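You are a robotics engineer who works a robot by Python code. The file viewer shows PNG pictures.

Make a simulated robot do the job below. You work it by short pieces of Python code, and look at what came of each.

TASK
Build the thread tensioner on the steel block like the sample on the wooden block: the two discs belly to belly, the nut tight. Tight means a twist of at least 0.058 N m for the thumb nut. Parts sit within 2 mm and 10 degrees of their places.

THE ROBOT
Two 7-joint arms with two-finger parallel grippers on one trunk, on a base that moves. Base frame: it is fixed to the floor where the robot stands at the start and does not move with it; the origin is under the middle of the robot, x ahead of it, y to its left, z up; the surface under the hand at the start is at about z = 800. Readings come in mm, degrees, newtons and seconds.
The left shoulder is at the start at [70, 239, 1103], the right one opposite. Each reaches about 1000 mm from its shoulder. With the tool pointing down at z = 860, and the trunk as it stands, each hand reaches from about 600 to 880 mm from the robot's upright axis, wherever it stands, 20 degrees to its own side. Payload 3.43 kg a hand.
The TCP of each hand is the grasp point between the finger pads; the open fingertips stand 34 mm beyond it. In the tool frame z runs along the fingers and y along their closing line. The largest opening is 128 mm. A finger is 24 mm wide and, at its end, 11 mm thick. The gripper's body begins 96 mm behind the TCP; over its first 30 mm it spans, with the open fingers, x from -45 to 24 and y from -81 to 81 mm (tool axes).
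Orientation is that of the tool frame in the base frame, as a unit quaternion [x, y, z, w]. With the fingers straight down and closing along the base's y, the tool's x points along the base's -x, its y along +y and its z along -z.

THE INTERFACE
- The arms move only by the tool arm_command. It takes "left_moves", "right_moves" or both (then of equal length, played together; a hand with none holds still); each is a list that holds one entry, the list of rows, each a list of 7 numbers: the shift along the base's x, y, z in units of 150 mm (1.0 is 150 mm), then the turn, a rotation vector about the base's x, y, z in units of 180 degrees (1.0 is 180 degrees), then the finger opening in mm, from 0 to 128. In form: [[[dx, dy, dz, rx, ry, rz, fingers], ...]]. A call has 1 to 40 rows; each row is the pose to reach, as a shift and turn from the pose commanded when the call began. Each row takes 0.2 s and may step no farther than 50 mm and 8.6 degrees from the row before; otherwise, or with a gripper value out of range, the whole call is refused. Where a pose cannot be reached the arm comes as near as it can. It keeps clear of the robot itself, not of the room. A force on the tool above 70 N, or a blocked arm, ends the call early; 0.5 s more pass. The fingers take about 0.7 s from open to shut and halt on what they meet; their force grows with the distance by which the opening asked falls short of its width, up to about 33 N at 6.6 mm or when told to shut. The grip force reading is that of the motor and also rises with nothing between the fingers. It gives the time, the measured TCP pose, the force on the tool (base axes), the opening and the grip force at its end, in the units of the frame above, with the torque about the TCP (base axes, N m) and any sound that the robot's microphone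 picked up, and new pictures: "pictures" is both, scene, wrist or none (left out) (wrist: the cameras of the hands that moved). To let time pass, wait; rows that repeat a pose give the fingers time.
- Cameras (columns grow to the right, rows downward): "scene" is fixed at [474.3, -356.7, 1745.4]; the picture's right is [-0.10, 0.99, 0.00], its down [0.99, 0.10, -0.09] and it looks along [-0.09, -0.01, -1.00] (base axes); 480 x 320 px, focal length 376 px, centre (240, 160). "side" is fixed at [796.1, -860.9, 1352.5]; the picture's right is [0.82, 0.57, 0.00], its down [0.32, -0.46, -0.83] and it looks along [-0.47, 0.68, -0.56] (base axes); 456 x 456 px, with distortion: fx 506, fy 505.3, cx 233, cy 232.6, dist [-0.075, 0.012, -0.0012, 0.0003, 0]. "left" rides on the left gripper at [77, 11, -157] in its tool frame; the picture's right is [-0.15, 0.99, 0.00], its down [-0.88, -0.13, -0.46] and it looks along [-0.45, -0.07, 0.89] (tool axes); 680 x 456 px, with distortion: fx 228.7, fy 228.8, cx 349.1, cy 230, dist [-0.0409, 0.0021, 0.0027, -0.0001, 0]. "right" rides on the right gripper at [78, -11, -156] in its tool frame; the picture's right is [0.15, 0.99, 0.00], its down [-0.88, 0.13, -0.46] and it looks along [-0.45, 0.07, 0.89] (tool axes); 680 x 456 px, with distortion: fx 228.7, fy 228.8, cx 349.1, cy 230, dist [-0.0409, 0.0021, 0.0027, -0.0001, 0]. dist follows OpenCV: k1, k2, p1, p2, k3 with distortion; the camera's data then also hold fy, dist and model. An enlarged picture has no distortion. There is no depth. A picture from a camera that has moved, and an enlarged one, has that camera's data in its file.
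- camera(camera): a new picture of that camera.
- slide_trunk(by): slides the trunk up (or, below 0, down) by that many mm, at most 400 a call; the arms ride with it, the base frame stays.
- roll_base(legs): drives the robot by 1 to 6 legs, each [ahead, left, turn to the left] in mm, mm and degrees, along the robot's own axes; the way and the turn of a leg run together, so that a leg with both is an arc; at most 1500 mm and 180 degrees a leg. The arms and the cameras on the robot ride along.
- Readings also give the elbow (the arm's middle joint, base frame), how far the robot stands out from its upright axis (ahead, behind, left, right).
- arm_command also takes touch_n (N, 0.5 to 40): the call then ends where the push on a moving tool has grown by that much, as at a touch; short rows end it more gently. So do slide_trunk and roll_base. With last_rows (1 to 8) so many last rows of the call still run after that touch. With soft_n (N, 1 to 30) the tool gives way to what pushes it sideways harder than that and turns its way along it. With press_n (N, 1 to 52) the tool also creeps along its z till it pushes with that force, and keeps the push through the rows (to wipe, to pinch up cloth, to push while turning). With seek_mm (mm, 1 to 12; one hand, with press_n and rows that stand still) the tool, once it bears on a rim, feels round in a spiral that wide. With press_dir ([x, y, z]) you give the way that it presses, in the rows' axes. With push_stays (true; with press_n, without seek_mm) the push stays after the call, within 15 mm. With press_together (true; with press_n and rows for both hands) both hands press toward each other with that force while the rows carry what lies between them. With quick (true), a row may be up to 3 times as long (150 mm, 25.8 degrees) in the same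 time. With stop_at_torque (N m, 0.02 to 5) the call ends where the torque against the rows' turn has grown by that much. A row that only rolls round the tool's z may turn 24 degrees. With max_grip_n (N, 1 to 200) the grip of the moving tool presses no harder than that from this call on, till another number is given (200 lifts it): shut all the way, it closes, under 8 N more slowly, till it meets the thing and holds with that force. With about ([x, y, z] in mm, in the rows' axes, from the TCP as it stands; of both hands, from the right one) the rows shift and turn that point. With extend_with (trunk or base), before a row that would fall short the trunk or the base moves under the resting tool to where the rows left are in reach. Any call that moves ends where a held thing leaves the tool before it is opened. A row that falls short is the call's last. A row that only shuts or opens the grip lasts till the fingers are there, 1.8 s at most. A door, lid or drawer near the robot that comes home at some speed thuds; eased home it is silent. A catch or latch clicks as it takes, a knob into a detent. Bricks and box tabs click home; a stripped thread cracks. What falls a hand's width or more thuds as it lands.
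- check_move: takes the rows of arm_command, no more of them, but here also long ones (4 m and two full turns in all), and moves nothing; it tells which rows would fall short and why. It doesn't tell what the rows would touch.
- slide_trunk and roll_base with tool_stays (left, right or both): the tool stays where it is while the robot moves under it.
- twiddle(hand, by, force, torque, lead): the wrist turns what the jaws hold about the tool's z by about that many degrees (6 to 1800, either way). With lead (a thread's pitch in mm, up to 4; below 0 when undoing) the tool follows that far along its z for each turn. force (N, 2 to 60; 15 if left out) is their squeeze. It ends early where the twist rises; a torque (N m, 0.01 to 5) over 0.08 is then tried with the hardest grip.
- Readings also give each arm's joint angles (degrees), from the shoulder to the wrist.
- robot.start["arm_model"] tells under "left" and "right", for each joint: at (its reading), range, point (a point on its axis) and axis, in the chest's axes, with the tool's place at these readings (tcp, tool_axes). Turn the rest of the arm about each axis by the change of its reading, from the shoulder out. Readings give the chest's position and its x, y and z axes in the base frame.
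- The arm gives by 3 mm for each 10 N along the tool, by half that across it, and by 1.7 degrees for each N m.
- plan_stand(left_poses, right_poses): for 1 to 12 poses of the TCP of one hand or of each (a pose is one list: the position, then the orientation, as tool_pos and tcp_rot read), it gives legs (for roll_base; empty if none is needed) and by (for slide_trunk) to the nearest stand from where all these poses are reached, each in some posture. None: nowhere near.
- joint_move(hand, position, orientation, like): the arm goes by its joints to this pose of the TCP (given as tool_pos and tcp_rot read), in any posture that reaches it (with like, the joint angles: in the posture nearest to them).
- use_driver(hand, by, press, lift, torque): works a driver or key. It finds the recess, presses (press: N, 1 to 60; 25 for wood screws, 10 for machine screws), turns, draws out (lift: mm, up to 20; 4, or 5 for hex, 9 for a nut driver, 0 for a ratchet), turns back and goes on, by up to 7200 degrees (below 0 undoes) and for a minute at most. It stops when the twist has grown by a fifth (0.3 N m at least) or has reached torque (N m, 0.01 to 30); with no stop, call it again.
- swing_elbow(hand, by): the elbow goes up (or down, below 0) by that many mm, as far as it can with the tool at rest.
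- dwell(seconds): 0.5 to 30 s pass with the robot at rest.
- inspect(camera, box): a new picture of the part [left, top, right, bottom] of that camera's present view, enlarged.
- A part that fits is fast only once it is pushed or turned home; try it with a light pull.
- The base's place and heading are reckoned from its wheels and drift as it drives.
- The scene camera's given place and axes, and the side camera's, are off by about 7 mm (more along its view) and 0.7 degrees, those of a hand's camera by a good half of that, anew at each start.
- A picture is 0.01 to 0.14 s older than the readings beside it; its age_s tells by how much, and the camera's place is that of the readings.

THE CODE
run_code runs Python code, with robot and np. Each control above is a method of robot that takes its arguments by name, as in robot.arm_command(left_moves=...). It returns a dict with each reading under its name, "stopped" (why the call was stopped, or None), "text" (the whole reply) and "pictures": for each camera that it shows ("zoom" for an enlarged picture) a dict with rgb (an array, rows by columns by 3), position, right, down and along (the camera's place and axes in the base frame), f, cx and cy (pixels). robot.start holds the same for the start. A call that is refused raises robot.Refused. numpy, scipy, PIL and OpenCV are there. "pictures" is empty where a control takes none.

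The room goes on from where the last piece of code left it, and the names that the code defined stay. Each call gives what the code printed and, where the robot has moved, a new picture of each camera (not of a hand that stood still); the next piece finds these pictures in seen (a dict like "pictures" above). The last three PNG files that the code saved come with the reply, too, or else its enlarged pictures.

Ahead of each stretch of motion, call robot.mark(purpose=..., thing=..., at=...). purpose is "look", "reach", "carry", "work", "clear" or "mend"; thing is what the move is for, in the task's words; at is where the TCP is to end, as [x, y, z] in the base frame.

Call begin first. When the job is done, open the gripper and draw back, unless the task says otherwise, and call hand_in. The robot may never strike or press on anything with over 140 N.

Request:
begin()

```text
The code runs in /workdir/runs/start0.
time: 0.0
left_tool_pos: [514.5, -95.7, 1128.6]
left_tcp_rot: [-0.001, 1.0, 0.001, 0.001]
left_ft_force: [-0.8, 0.0, -0.1]
left_wrist_torque: [-0.01, 0.0, -0.03]
left_opening: 127.7
left_grip_force: 0.0
left_joint angles: [114.3, 3.1, -80.6, 84.9, -66.4, 101.9, -93.7]
left_elbow: [460.1, 232.2, 1284.2]
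right_tool_pos: [316.1, -462.2, 1144.3]
right_tcp_rot: [0.0, 1.0, 0.001, -0.001]
right_ft_force: [0.6, -0.2, -0.5]
right_wrist_torque: [0.0, 0.01, -0.03]
right_opening: 128.0
right_grip_force: 0.2
right_joint angles: [17.1, 109.3, 19.8, 123.0, -52.3, 108.4, -140.2]
right_elbow: [53.8, -641.2, 1256.9]
trunk travel left (down, up): [-583.0, 357.0]
robot x, y, heading: [-0.6, -3.2, 0.2]
stands out: [569.0, 299.0, 306.0, 728.0]
chest position: [2.8, -1.8, 1102.5]
chest axes: [[1.0, 0.0, -0.0029], [0.0, 1.0, 0.0022], [0.0029, -0.0022, 1.0]]
at 0 s; pictures: scene, right, left, side
```

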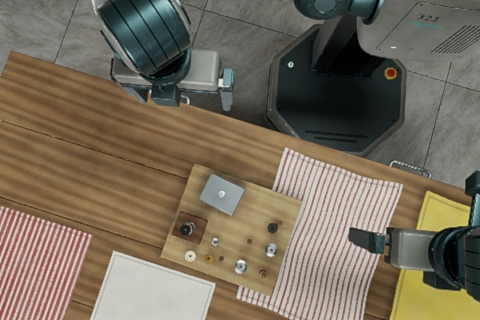

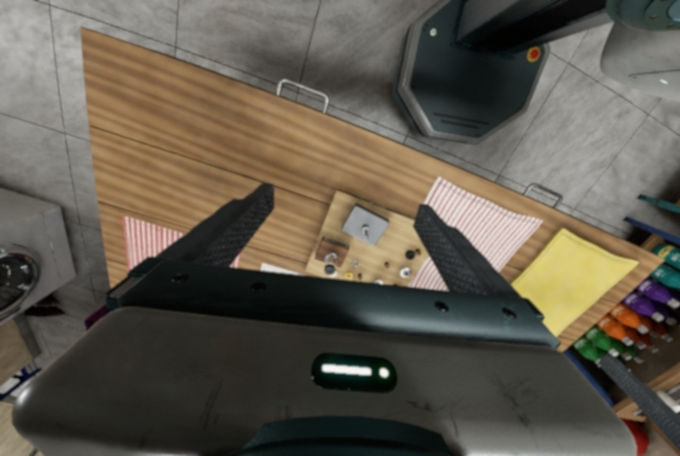

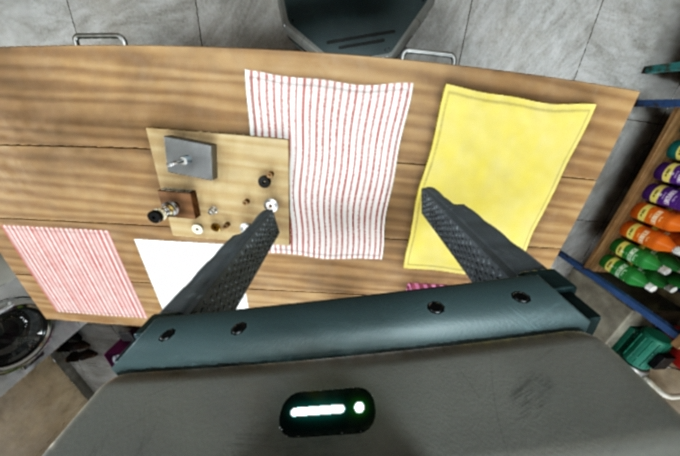

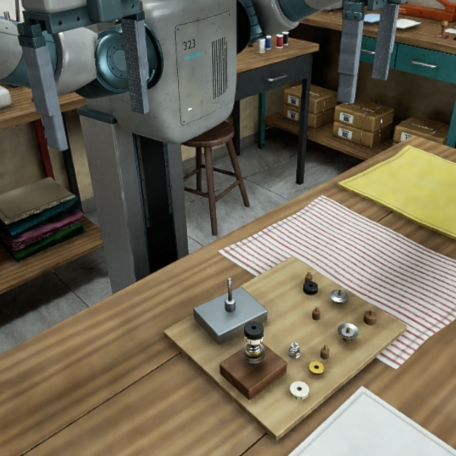

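```python
from PIL import Image
import json
print(robot.start.keys())
print(robot.start['arm_model'])
for k,v in robot.start['pictures'].items():
    print(k,{a:b for a,b in v.items() if a!='rgb'})
def zoom(cam,box,name=None):
    r=robot.inspect(camera=cam,box=box)
    p=r['pictures']['zoom']
    if name: Image.fromarray(p['rgb']).save(name+'.png')
    return p
zs=zoom('side',[160,240,410,445],'a')
zt=zoom('scene',[150,155,310,305],'b')
zl=zoom('left',[135,120,305,255],'c')
print({a:b for a,b in zs.items() if a!='rgb'},zs['rgb'].shape)
```

```text
dict_keys(['stopped', 'text', 'time', 'left_tool_pos', 'left_tcp_rot', 'left_ft_force', 'left_wrist_torque', 'left_opening', 'left_grip_force', 'left_joint angles', 'left_elbow', 'right_tool_pos', 'right_tcp_rot', 'right_ft_force', 'right_wrist_torque', 'right_opening', 'right_grip_force', 'right_joint angles', 'right_elbow', 'trunk travel left (down, up)', 'robot x, y, heading', 'stands out', 'chest position', 'chest axes', 'pictures', 'arm_model'])
{'left': {'at': [114.33, 3.15, -80.55, 84.88, -66.37, 101.91, -93.65], 'range': [[-66.0, 170.0], [-23.0, 147.0], [-147.0, 147.0], [2.0, 144.0], [-164.0, 164.0], [-115.0, 115.0], [-172.0, 172.0]], 'point': [[66.8, 165.7, 0.2], [66.8, 241.8, 0.0], [183.6, 249.0, 53.2], [455.4, 233.6, 183.0], [491.7, 133.2, 218.6], [506.0, -90.1, 266.7], [506.3, -90.3, 211.8]], 'axis': [[0.0, -1.0, 0.0022], [-0.4147, 0.002, 0.91], [-0.9086, -0.0558, -0.4139], [0.4173, -0.1658, -0.8935], [-0.0624, 0.9757, -0.2102], [0.9979, 0.065, 0.0053], [-0.0055, 0.0036, 1.0]], 'slides': [False, False, False, False, False, False, False], 'tcp': [507.3, -91.0, 30.8], 'tool_axes': [[-1.0, -0.0013, -0.0055], [-0.0013, 1.0, -0.0036], [0.0055, -0.0036, -1.0]]}, 'right': {'at': [17.15, 109.28, 19.76, 123.04, -52.29, 108.4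, -140.15], 'range': [[-66.0, 170.0], [-23.0, 147.0], [-147.0, 147.0], [2.0, 144.0], [-164.0, 164.0], [-115.0, 115.0], [-172.0, 172.0]], 'point': [[66.8, -160.9, 0.9], [66.8, -237.1, 1.1], [54.2, -358.3, 41.8], [50.9, -637.4, 156.1], [140.8, -595.7, 209.3], [307.3, -456.3, 281.9], [307.5, -456.5, 226.9]], 'axis': [[0.0, -1.0, 0.0022], [-0.9547, -0.0006, -0.2976], [-0.0983, -0.9432, 0.3173], [-0.5872, 0.3123, 0.7468], [0.7271, 0.609, 0.317], [-0.6406, 0.7679, -0.0057], [0.0048, -0.0034, -1.0]], 'slides': [False, False, False, False, False, False, False], 'tcp': [308.4, -457.1, 45.9], 'tool_axes': [[-1.0, 0.0001, -0.0048], [0.0002, 1.0, -0.0034], [0.0048, -0.0034, -1.0]]}}
scene {'position': array([ 474.3, -356.7, 1745.4]), 'right': array([-0.1  ,  0.995,  0.   ]), 'down': array([ 0.9908,  0.0996, -0.0911]), 'along': array([-0.0907, -0.0091, -0.9958]), 'f': 376.5, 'cx': 240.0, 'cy': 160.0, 'age_s': 0.104}
right {'position': array([ 236.9, -473. , 1301.4]), 'right': array([-1.454e-01,  9.893e-01,  3.000e-04]), 'down': array([0.8805, 0.1292, 0.456 ]), 'along': array([ 0.4511,  0.0666, -0.89  ]), 'f': 228.7, 'cx': 349.1, 'cy': 230.0, 'fy': 228.8, 'dist': array([-0.0409,  0.0021,  0.0027, -0.0001,  0.    ]), 'model': 'radial', 'age_s': 0.104}
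left {'position': array([ 437.8,  -84. , 1286.3]), 'right': array([ 1.442e-01,  9.895e-01, -2.000e-04]), 'down': array([ 0.8818, -0.1285,  0.4538]), 'along': array([ 0.449 , -0.0655, -0.8911]), 'f': 228.7, 'cx': 349.1, 'cy': 230.0, 'fy': 228.8, 'dist': array([-0.0409,  0.0021,  0.0027, -0.0001,  0.    ]), 'model': 'radial', 'age_s': 0.107}
side {'position': array([ 796.1, -860.9, 1352.5]), 'right': array([0.8236, 0.5672, 0.    ]), 'down': array([ 0.3186, -0.4626, -0.8274]), 'along': array([-0.4693,  0.6814, -0.5617]), 'f': 506.0, 'cx': 233.0, 'cy': 232.6, 'fy': 505.3, 'dist': array([-0.075 ,  0.012 , -0.0012,  0.0003,  0.    ]), 'model': 'radial', 'age_s': 0.104}
{'position': array([ 796.1, -860.9, 1352.5]), 'right': array([0.8236, 0.5672, 0.    ]), 'down': array([ 0.3186, -0.4626, -0.8274]), 'along': array([-0.4693,  0.6814, -0.5617]), 'f': 903.8, 'cx': 132.4, 'cy': 26.6, 'age_s': 0.104} (456, 456, 3)
at 0 s; pictures: a.png, b.png, c.png
```

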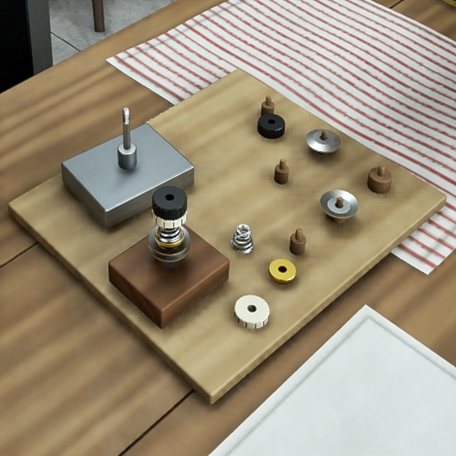

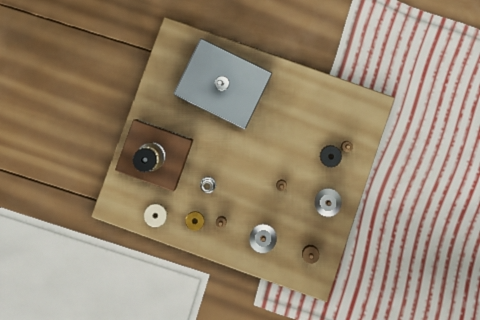

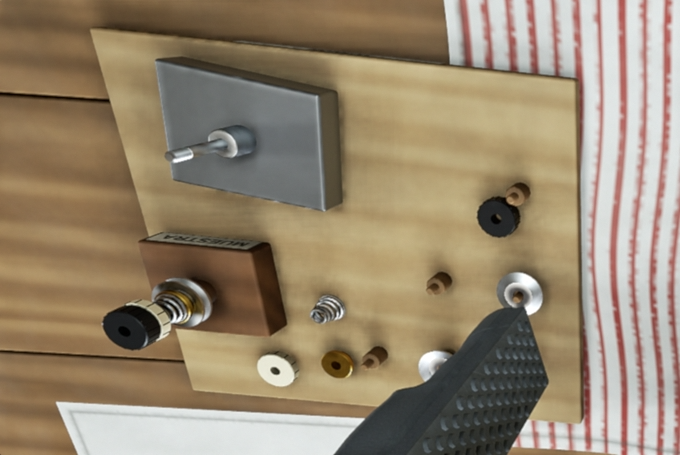

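```python
def zoom(cam,box,name=None,up=2):
    r=robot.inspect(camera=cam,box=box)
    p=r['pictures']['zoom']
    if name:
        im=Image.fromarray(p['rgb']); im=im.resize((int(im.width*up),int(im.height*up)),Image.LANCZOS); im.save(name+'.png')
    return p
z1=zoom('side',[224,312,284,372],'a')
z2=zoom('side',[200,265,260,325],'b')
z3=zoom('left',[140,190,200,230],'c',1.5)
```

```text
at 0 s; pictures: a.png, b.png, c.png
```

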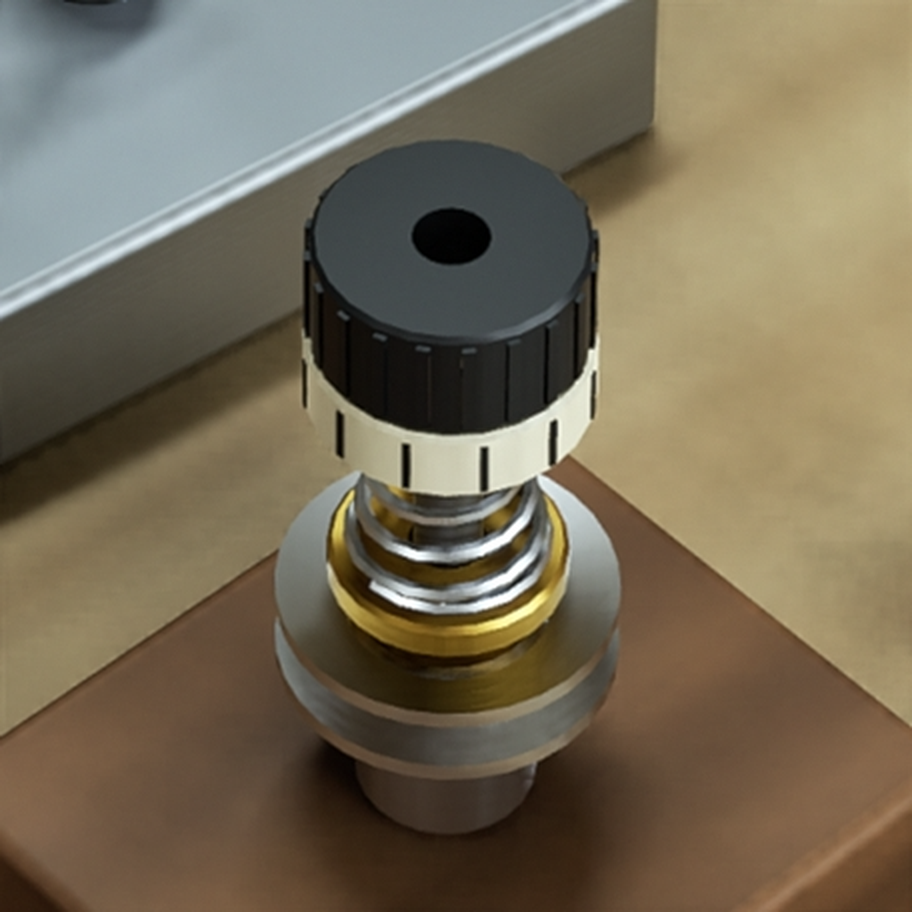

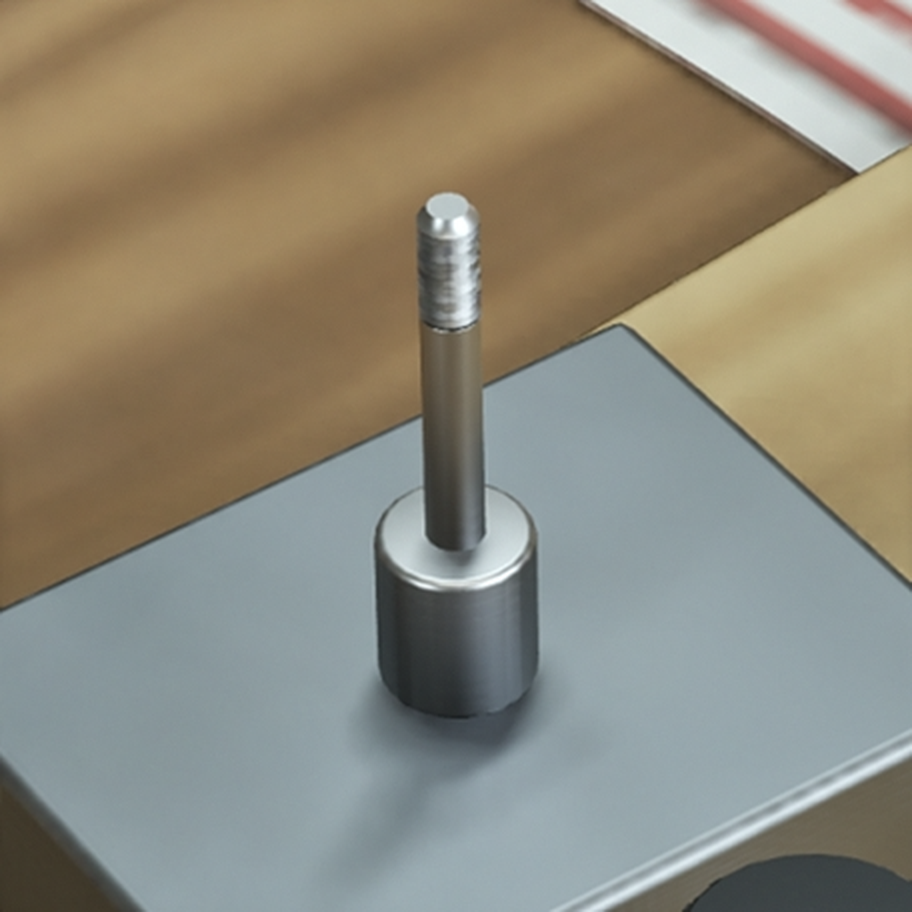

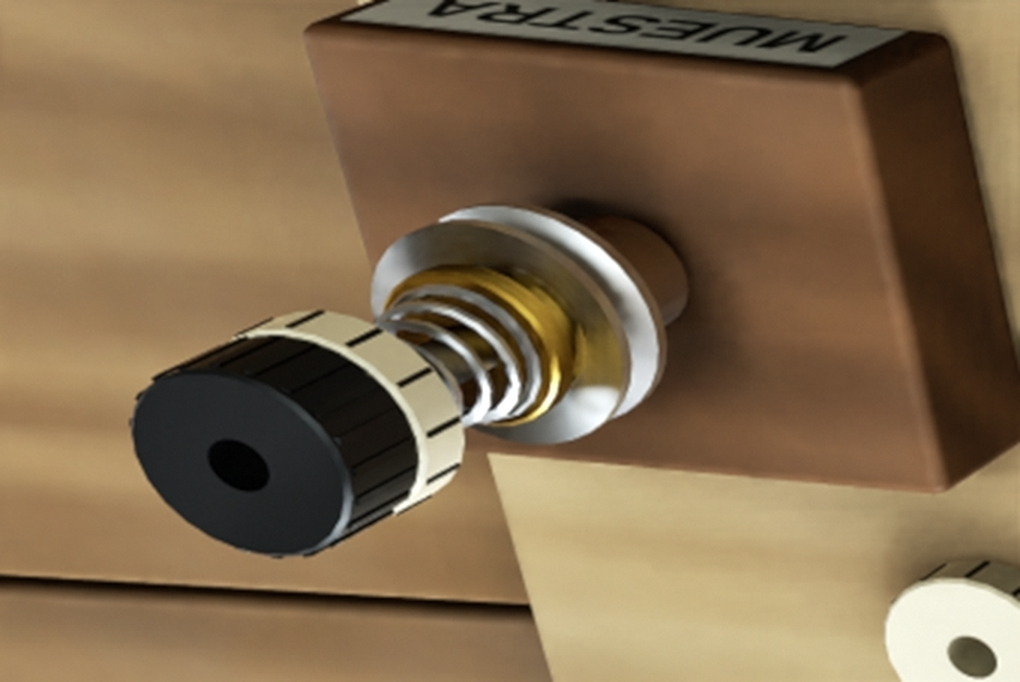

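```python
z4=zoom('side',[275,335,345,405],'a')
z5=zoom('side',[295,265,385,355],'b')
z6=zoom('right',[305,195,425,285],'c',1.5)
```

```text
at 0 s; pictures: a.png, b.png, c.png
```

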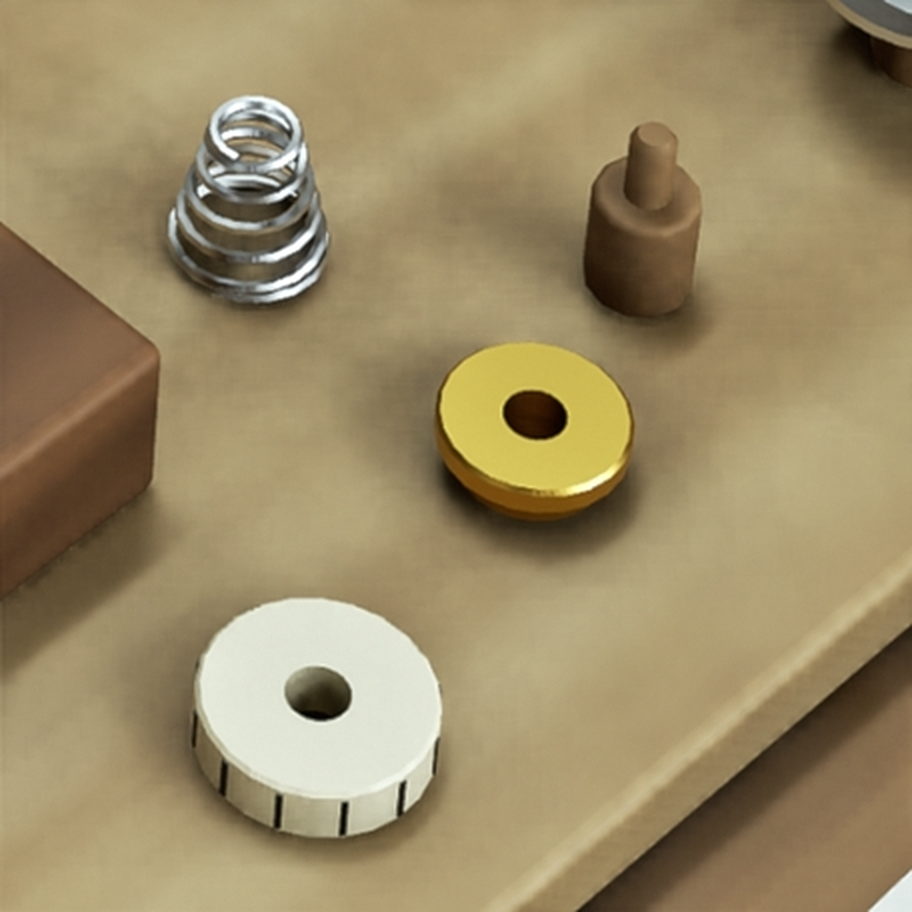

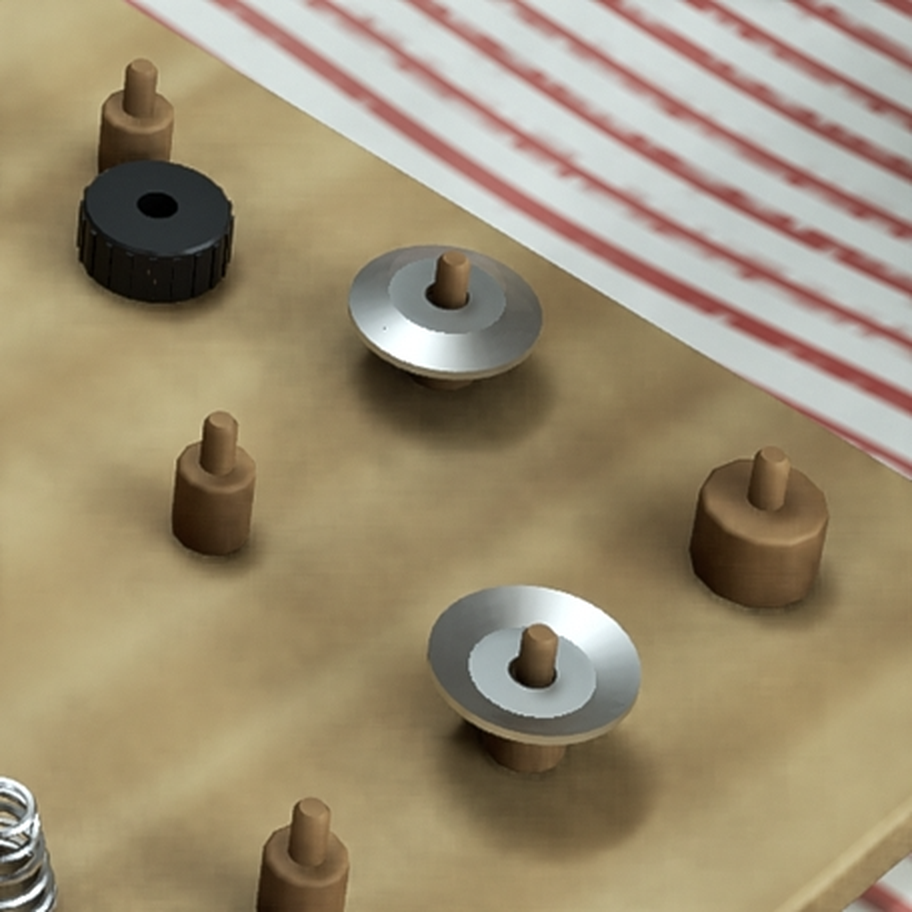

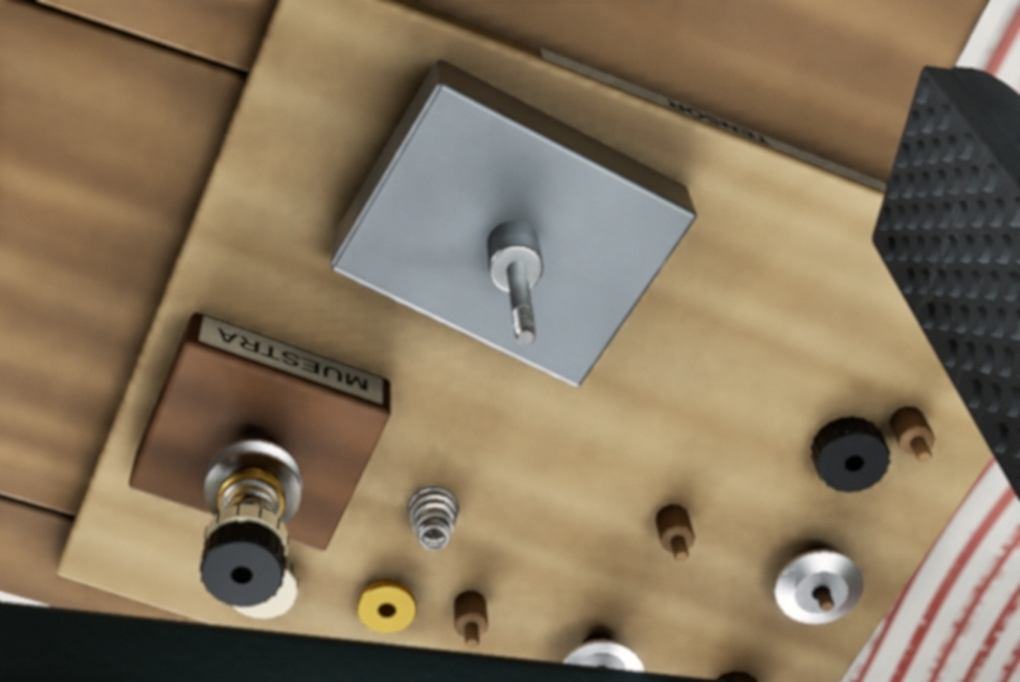

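```python
import cv2, pickle
from scipy.spatial.transform import Rotation as Rot
from scipy.optimize import least_squares
f1=zoom('side',[0,10,170,180],'a')
f2=zoom('right',[190,150,500,300],'b',1.5)
f3=zoom('side',[320,10,420,110],'c')
```

```text
at 0 s; pictures: a.png, b.png, c.png
```

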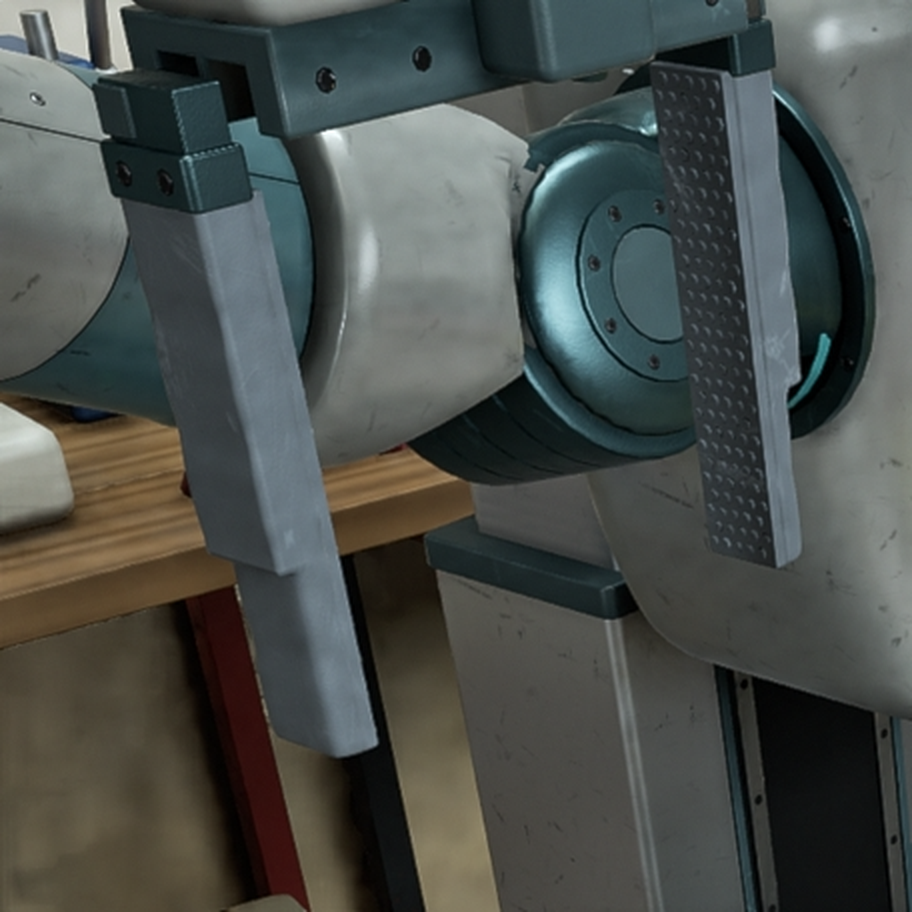

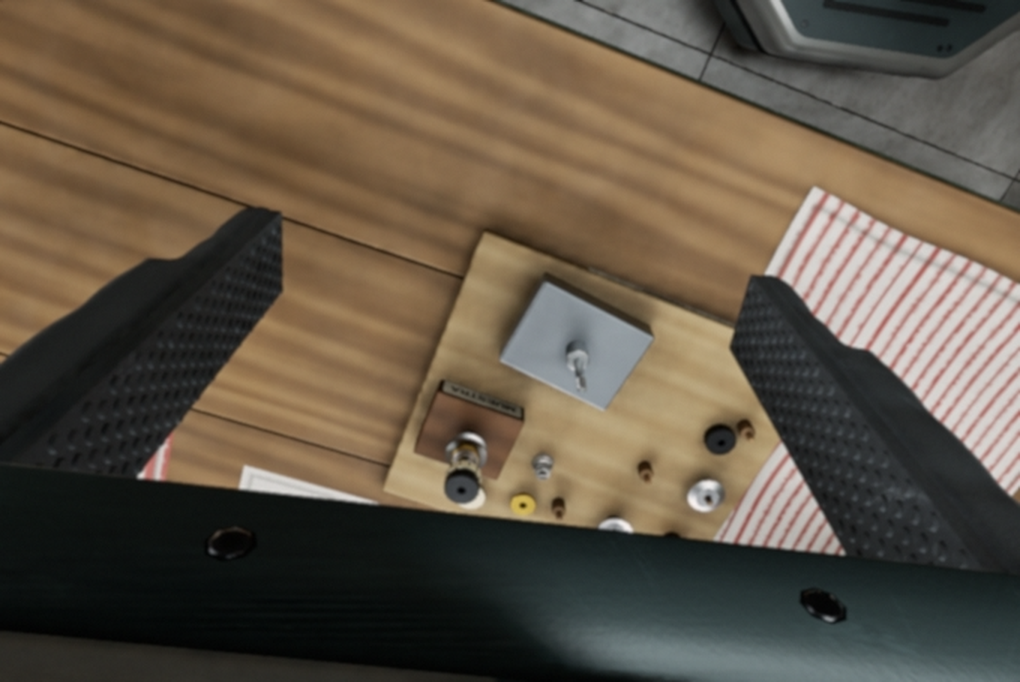

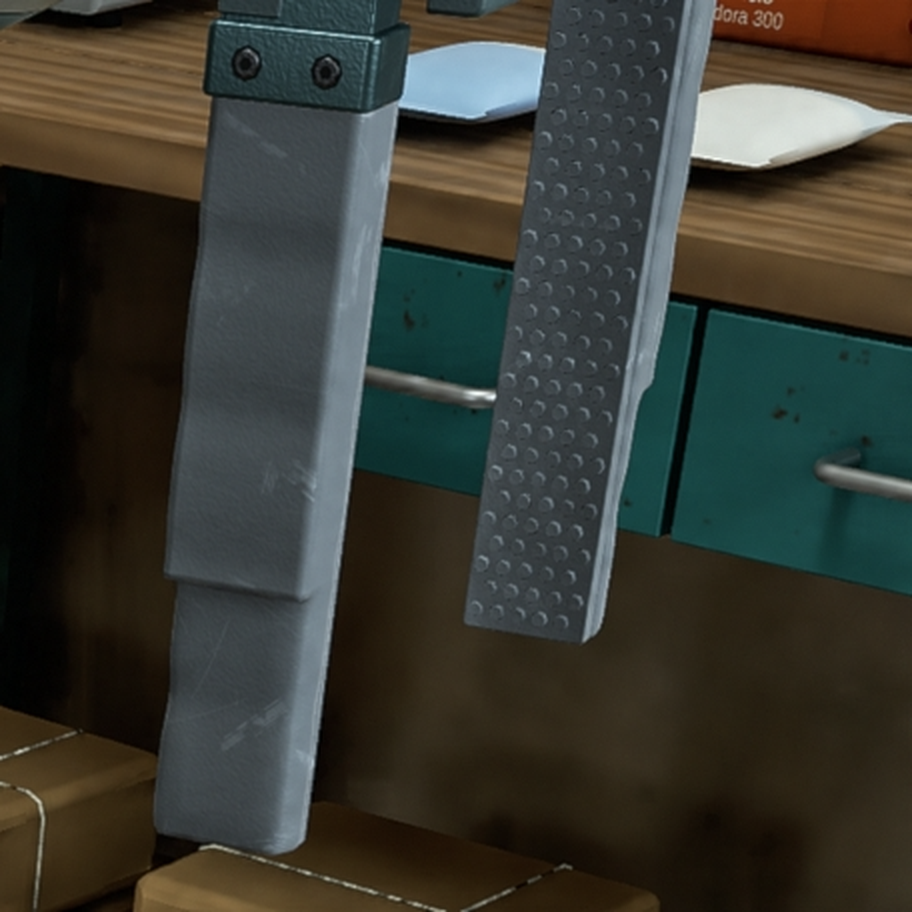

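```python
np.set_printoptions(precision=2,suppress=True,linewidth=160)
def camR(p):
    M=np.array([p['right'],p['down'],p['along']],float)
    U,S,Vt=np.linalg.svd(M); return U@Vt   # world->cam
def ray(p,u,v):
    d=camR(p).T@np.array([(u-p['cx'])/p['f'],(v-p['cy'])/p['f'],1.0])
    return np.array(p['position'],float),d/np.linalg.norm(d)
def tri(rays):
    A=np.zeros((3,3));b=np.zeros(3)
    for o,d in rays:
        M=np.eye(3)-np.outer(d,d);A+=M;b+=M@o
    X=np.linalg.solve(A,b)
    return X,[np.linalg.norm(np.cross(X-o,d)) for o,d in rays]
rough={
'post':[(z2,447/2,206/2),(zl,170,157),(z6,526/1.5,337/1.5)],
'nut':[(z5,157/2,204/2),(zl,496,218),(z6,854/1.5,463/1.5),(zt,331,156)],
'dial':[(z4,318/2,693/2),(zl,275,370),(zt,155,215)],
'yel':[(z4,535/2,414/2),(zl,336,366),(z6,387/1.5,610/1.5),(zt,195,221)],
'snut':[(z1,451/2,236/2),(zl,124,331),(z6,241/1.5,575/1.5),(zt,144,160)],
'pegA':[(z5,454/2,259/2),(z6,827/1.5,605/1.5),(zt,329,203)],
'pegB':[(z5,540/2,633/2),(zt,263,239)],
'spring':[(z4,255/2,130/2),(zl,317,316),(z6,433/1.5,536/1.5),(zt,207,186)],
'peg1':[(z5,141/2,66/2),(z6,925/1.5,452/1.5),(zt,348,147)],
'peg2':[(z5,220/2,419/2),(z6,682/1.5,553/1.5),(zt,281,186)],
'peg3':[(z4,654/2,134/2),(z6,472/1.5,639/1.5),(zt,221,222)],
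'peg4':[(z5,772/2,455/2),(zt,311,255)],
}
P0={}
for k,o in rough.items():
    X,e=tri([ray(*a) for a in o]);P0[k]=X;print(k,X,np.array(e))
for z in (z1,z3,zl,z6,zt,f1): print(z['rgb'].shape,z['f'],z['cx'],z['cy'])
```

```text
post [ 466.27 -402.23  890.31] [6.38 4.95 4.43]
nut [ 539.7  -272.15  819.39] [3.67 7.06 7.01 8.03]
dial [ 625.85 -464.11  821.36] [1.04 8.16 7.22]
yel [ 626.23 -418.38  817.23] [2.43 7.27 7.77 9.35]
snut [ 556.29 -471.67  897.21] [2.91 7.28 7.18 8.57]
pegA [ 592.87 -266.54  825.81] [3.97 5.9  6.27]
pegB [ 641.14 -339.12  836.32] [3.11 3.11]
spring [ 585.18 -408.39  827.03] [3.15 7.48 7.69 8.99]
peg1 [ 528.44 -250.34  824.53] [4.33 6.62 6.71]
peg2 [ 579.09 -321.49  825.93] [4.15 6.41 6.81]
peg3 [ 625.63 -385.29  825.88] [4.13 6.22 6.41]
peg4 [ 653.7  -284.24  835.2 ] [2.61 2.61]
(456, 456, 3) 3786.2 69.5 -596.6
(455, 680, 3) 2377.6 2257.9 448.1
(455, 680, 3) 734.2 772.4 374.1
(455, 680, 3) 1150.5 259.1 177.6
(320, 480, 3) 803.3 261.3 10.7
(456, 456, 3) 1303.5 618.4 591.3
at 0 s; pictures: none, as the robot has not moved
```

```python
from PIL import ImageDraw
INTR={k:{a:b for a,b in v.items() if a!='rgb'} for k,v in robot.start['pictures'].items()}
SIZE={k:v['rgb'].shape[1::-1] for k,v in robot.start['pictures'].items()}
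def n2pix(cam,n):
    I=INTR[cam];x,y=n
    if 'dist' in I:
        k1,k2,p1,p2,k3=I['dist'];r2=x*x+y*y;g=1+k1*r2+k2*r2*r2
        x,y=x*g+2*p1*x*y+p2*(r2+2*x*x),y*g+p1*(r2+2*y*y)+2*p2*x*y
    return np.array([I['f']*x+I['cx'],I.get('fy',I['f'])*y+I['cy']])
def norm(p,u,v): return np.array([(u-p['cx'])/p['f'],(v-p['cy'])/p['f']])
def zoom_n(cam,n,mag=6):
    c=n2pix(cam,n);W,H=SIZE[cam];w,h=W/mag,H/mag
    l=np.clip(c[0]-w/2,0,W-w);t=np.clip(c[1]-h/2,0,H-h)
    return zoom(cam,[int(round(l)),int(round(t)),int(round(l+w)),int(round(t+h))])
def patch(p,n,half=30,S=300):
    u,v=n[0]*p['f']+p['cx'],n[1]*p['f']+p['cy'];s=S/(2*half)
    # continuous coords: pixel i covers [i,i+1)
    M=np.array([[s,0,S/2-0.5-s*(u-0.5)],[0,s,S/2-0.5-s*(v-0.5)]])
    im=cv2.warpAffine(p['rgb'],M,(S,S),flags=cv2.INTER_CUBIC)
    return im,s
def tiles(items,name,half=30,S=300,cols=4,gamma=1):
    rows=(len(items)+cols-1)//cols
    big=Image.new('RGB',(cols*S,rows*S))
    for i,(lab,p,n) in enumerate(items):
        im,s=patch(p,n,half,S); im=(255*(im/255.)**gamma).astype(np.uint8); im=Image.fromarray(im);d=ImageDraw.Draw(im)
        for a,b in ((6,20),(-20,-6)):
            d.line([S/2+a,S/2,S/2+b,S/2],fill=(255,0,0));d.line([S/2,S/2+a,S/2,S/2+b],fill=(255,0,0))
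        d.point([S/2,S/2],fill=(255,0,0));d.text((4,4),lab,fill=(0,255,0))
        big.paste(im,((i%cols)*S,(i//cols)*S))
    big.save(name+'.png')
f4=zoom('left',[200,150,510,300],'c',1.5)
fc={('right','R',12,-1):norm(f2,281/1.5,213/1.5),('right','R',-12,-1):norm(f2,282/1.5,290/1.5),('right','R',12,1):norm(f2,750/1.5,277/1.5),('right','R',-12,1):norm(f2,730/1.5,347/1.5),
('side','R',12,1):norm(f1,708/2,549/2),('side','R',-12,1):norm(f1,779/2,567/2),('side','R',-12,-1):norm(f1,377/2,744/2),
('side','L',12,1):norm(f3,465/2,625/2),('side','L',-12,1):norm(f3,584/2,642/2),('side','L',-12,-1):norm(f3,304/2,843/2)}
fcp={k:zoom_n(k[0],n) for k,n in fc.items()}
tiles([(str(k),fcp[k],fc[k]) for k in fc],'a')
f5=zoom('scene',[330,205,420,265],'b',2)
```

```text
at 0 s; pictures: c.png, a.png, b.png
```

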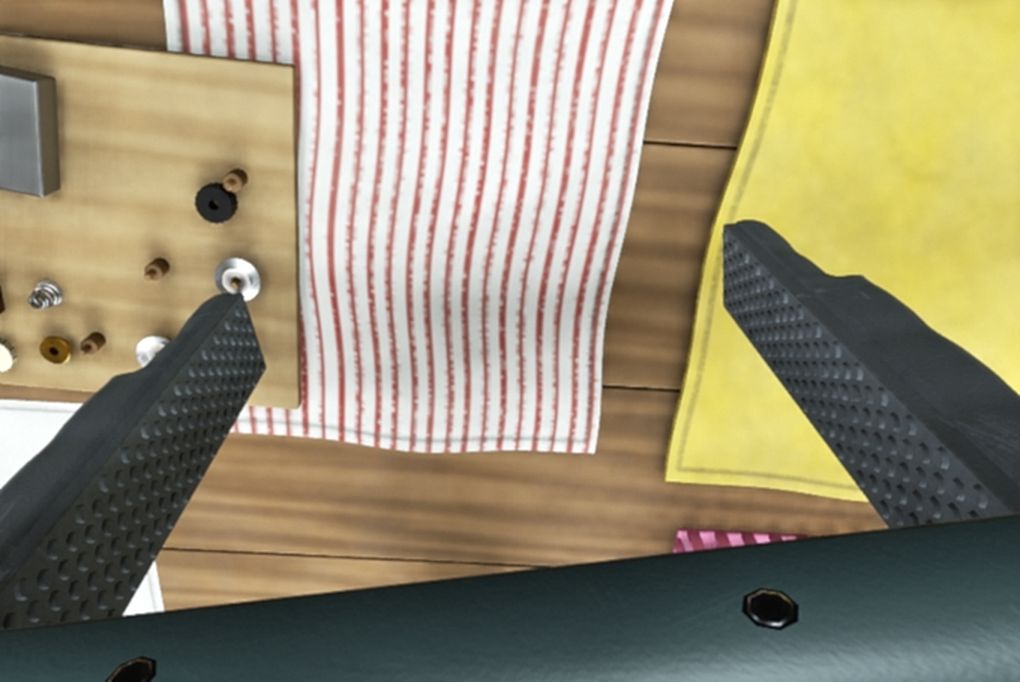

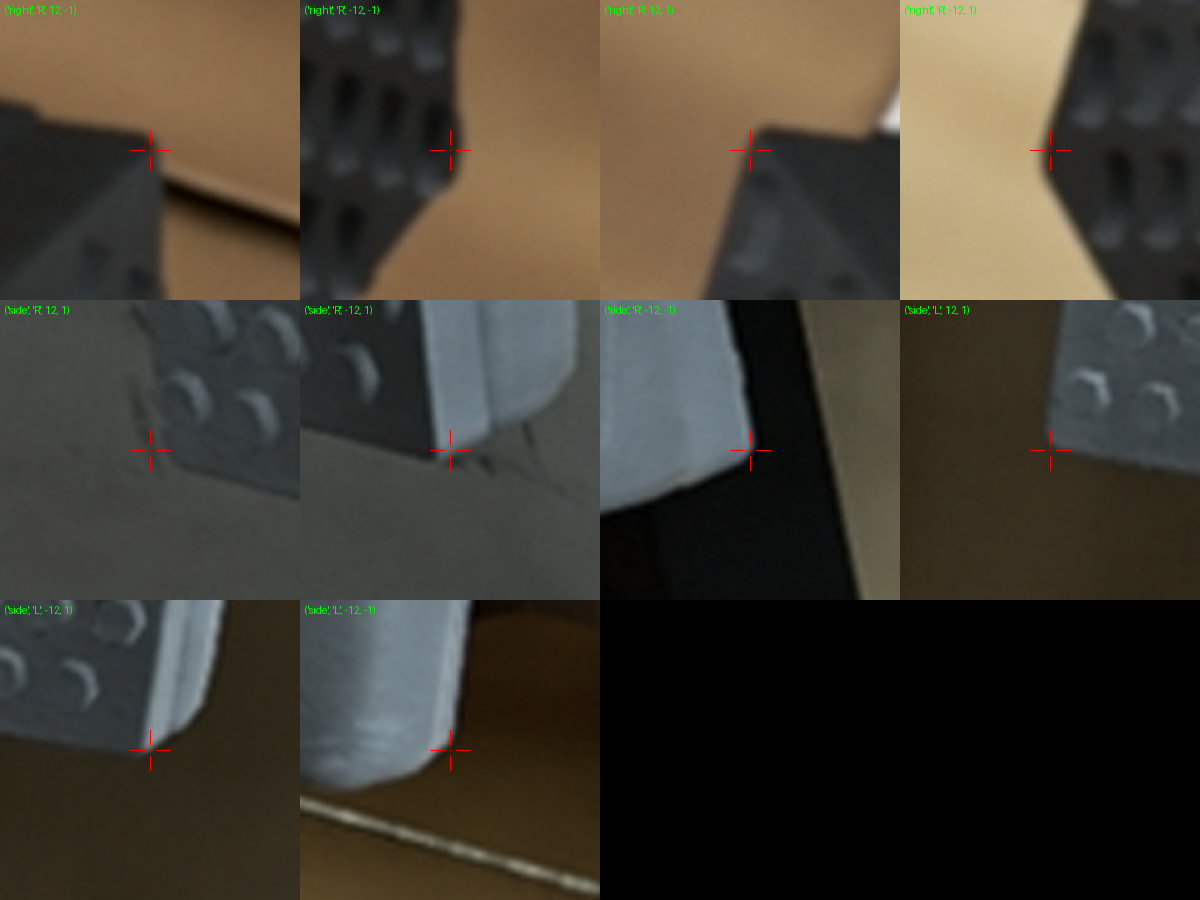

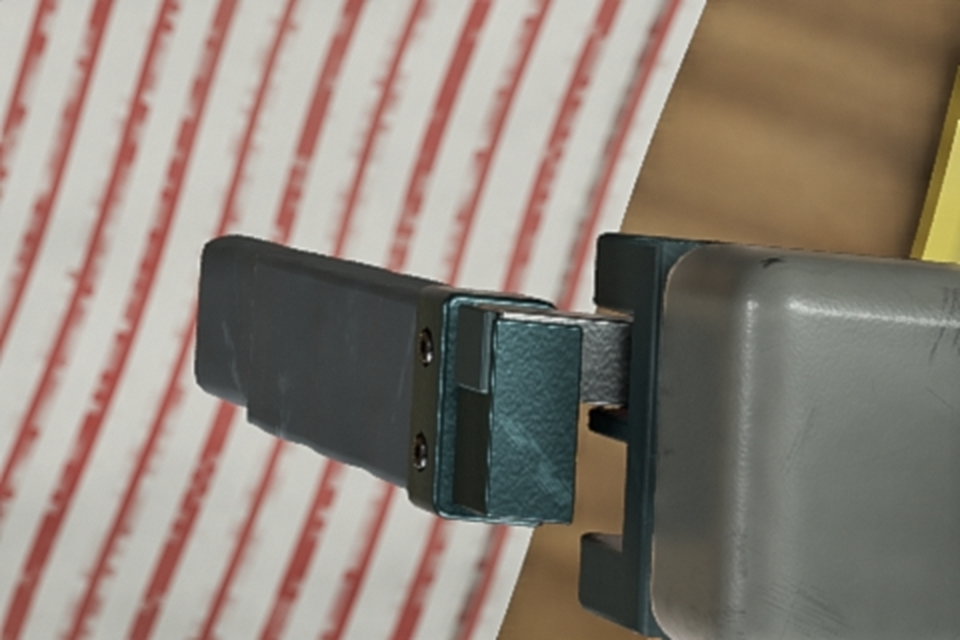

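```python
def adj(n,p,du,dv,half=30,S=300): return n+np.array([du,dv])/(S/(2*half))/p['f']
for k,d in zip(list(fc),[(8,-15),(12,22),(3,-26),(-11,20),(20,10),(-12,11),(5,3),(-4,-5),(-8,6),(2,-3)]):
    fc[k]=adj(fc[k],fcp[k],*d)
new={('left','L',12,-1):norm(f4,243/1.5,293/1.5),('left','L',-12,-1):norm(f4,266/1.5,368/1.5),('left','L',12,1):norm(f4,724/1.5,225/1.5),('left','L',-12,1):norm(f4,723/1.5,303/1.5)}
for k,n in new.items(): fc[k]=n;fcp[k]=zoom_n(k[0],n)
tiles([(str(k),fcp[k],fc[k]) for k in new],'a')
camof={id(z1):'side',id(z2):'side',id(z4):'side',id(z5):'side',id(zl):'left',id(z6):'right',id(zt):'scene'}
ob={};obp={}
for k,o in rough.items():
    for p,u,v in o:
        c=camof[id(p)];ob[c,k]=norm(p,u,v)
for k,uv in {'peg1':(512,198),'peg2':(432,290),'peg3':(366,364),'pegA':(517,300)}.items(): ob['left',k]=norm(zl,*uv)
for k in ob: obp[k]=zoom_n(k[0],ob[k])
tiles([(str(k),obp[k],ob[k]) for k in ob if k[0]=='side'],'b')
tiles([(str(k),obp[k],ob[k]) for k in ob if k[0]=='left'],'c')
```

```text
at 0 s; pictures: a.png, b.png, c.png
```

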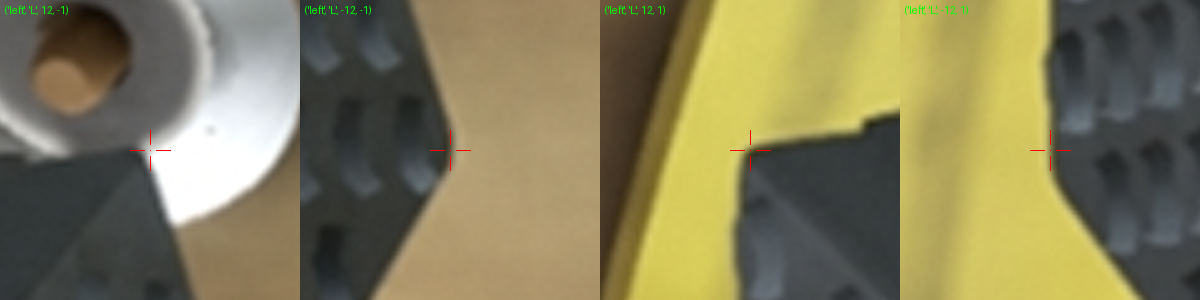

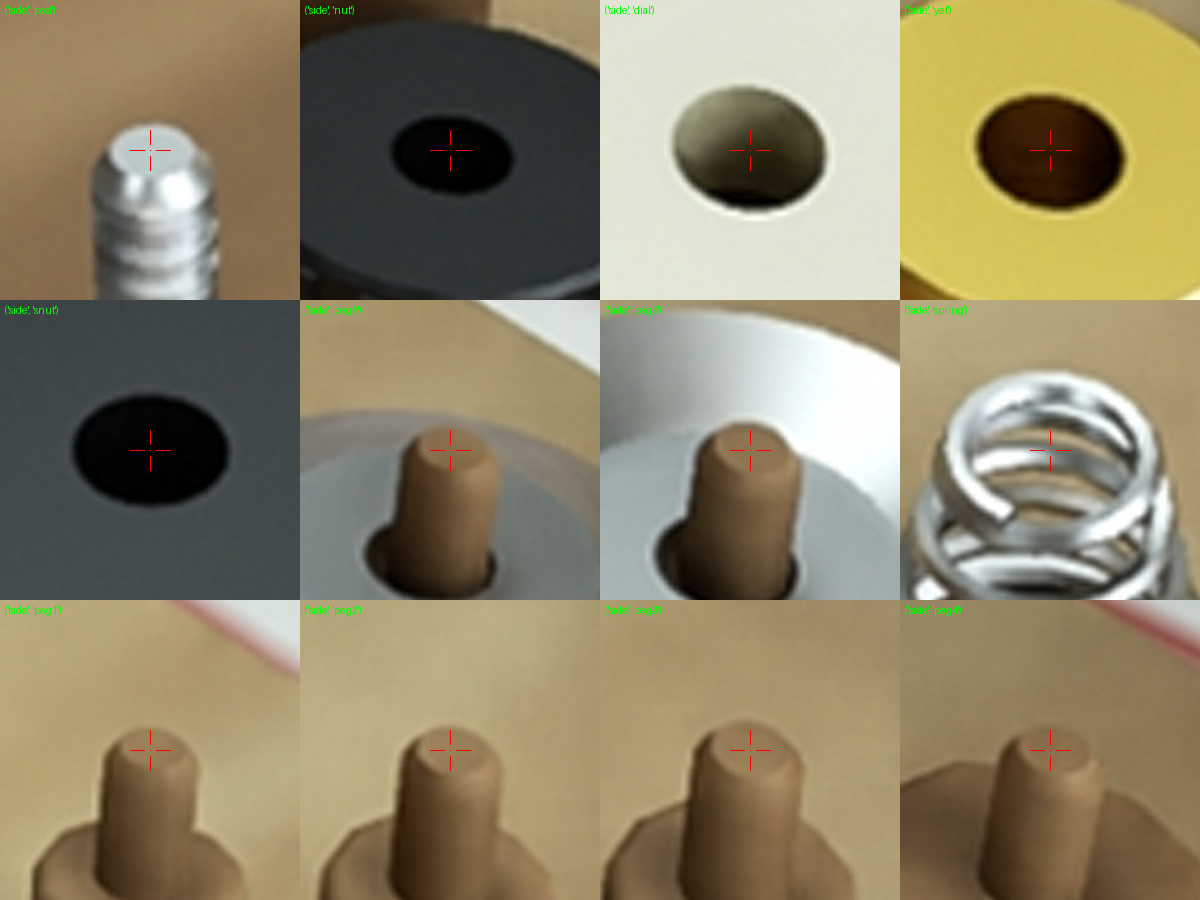

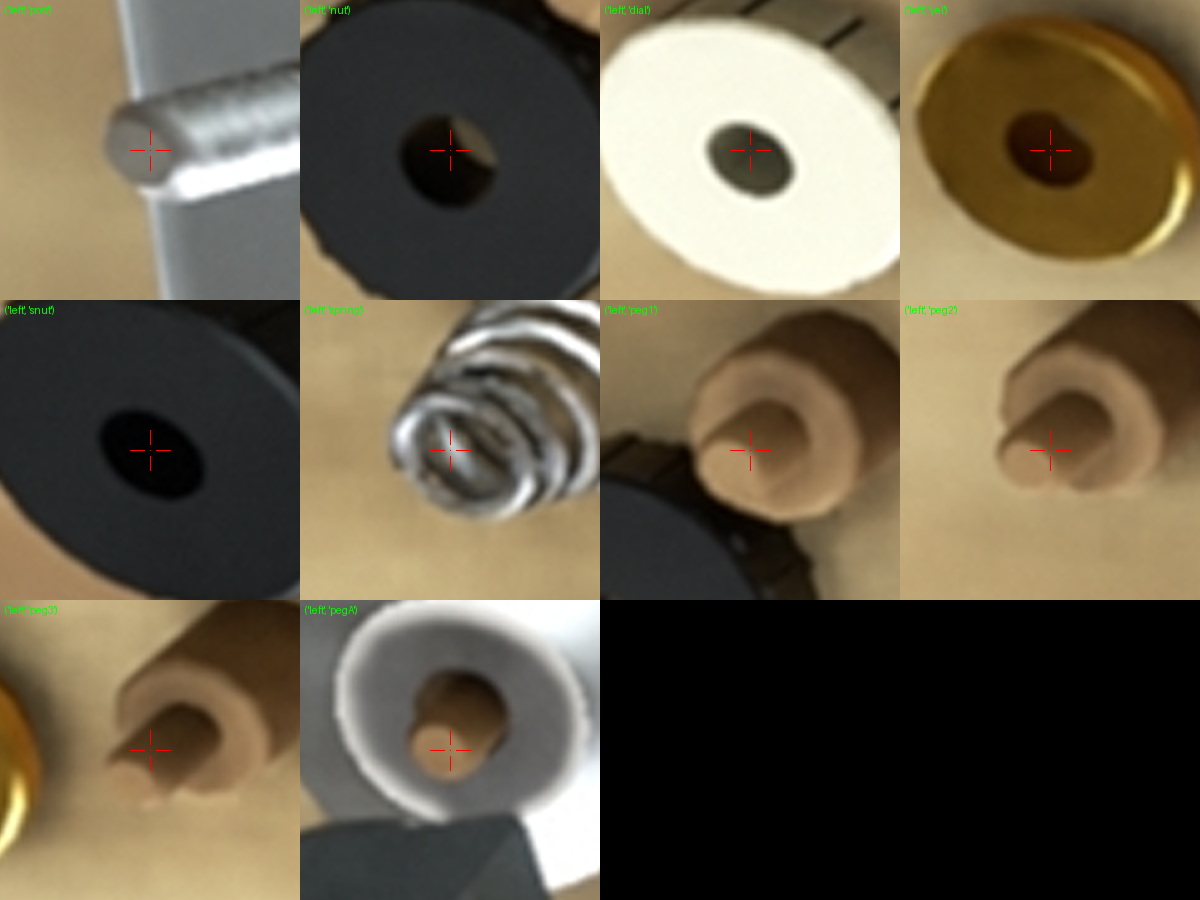

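```python
tiles([(str(k),obp[k],ob[k]) for k in ob if k[0]=='right'],'a')
tiles([(str(k),obp[k],ob[k]) for k in ob if k[0]=='scene'],'b')
```

```text
at 0 s; pictures: a.png, b.png
```

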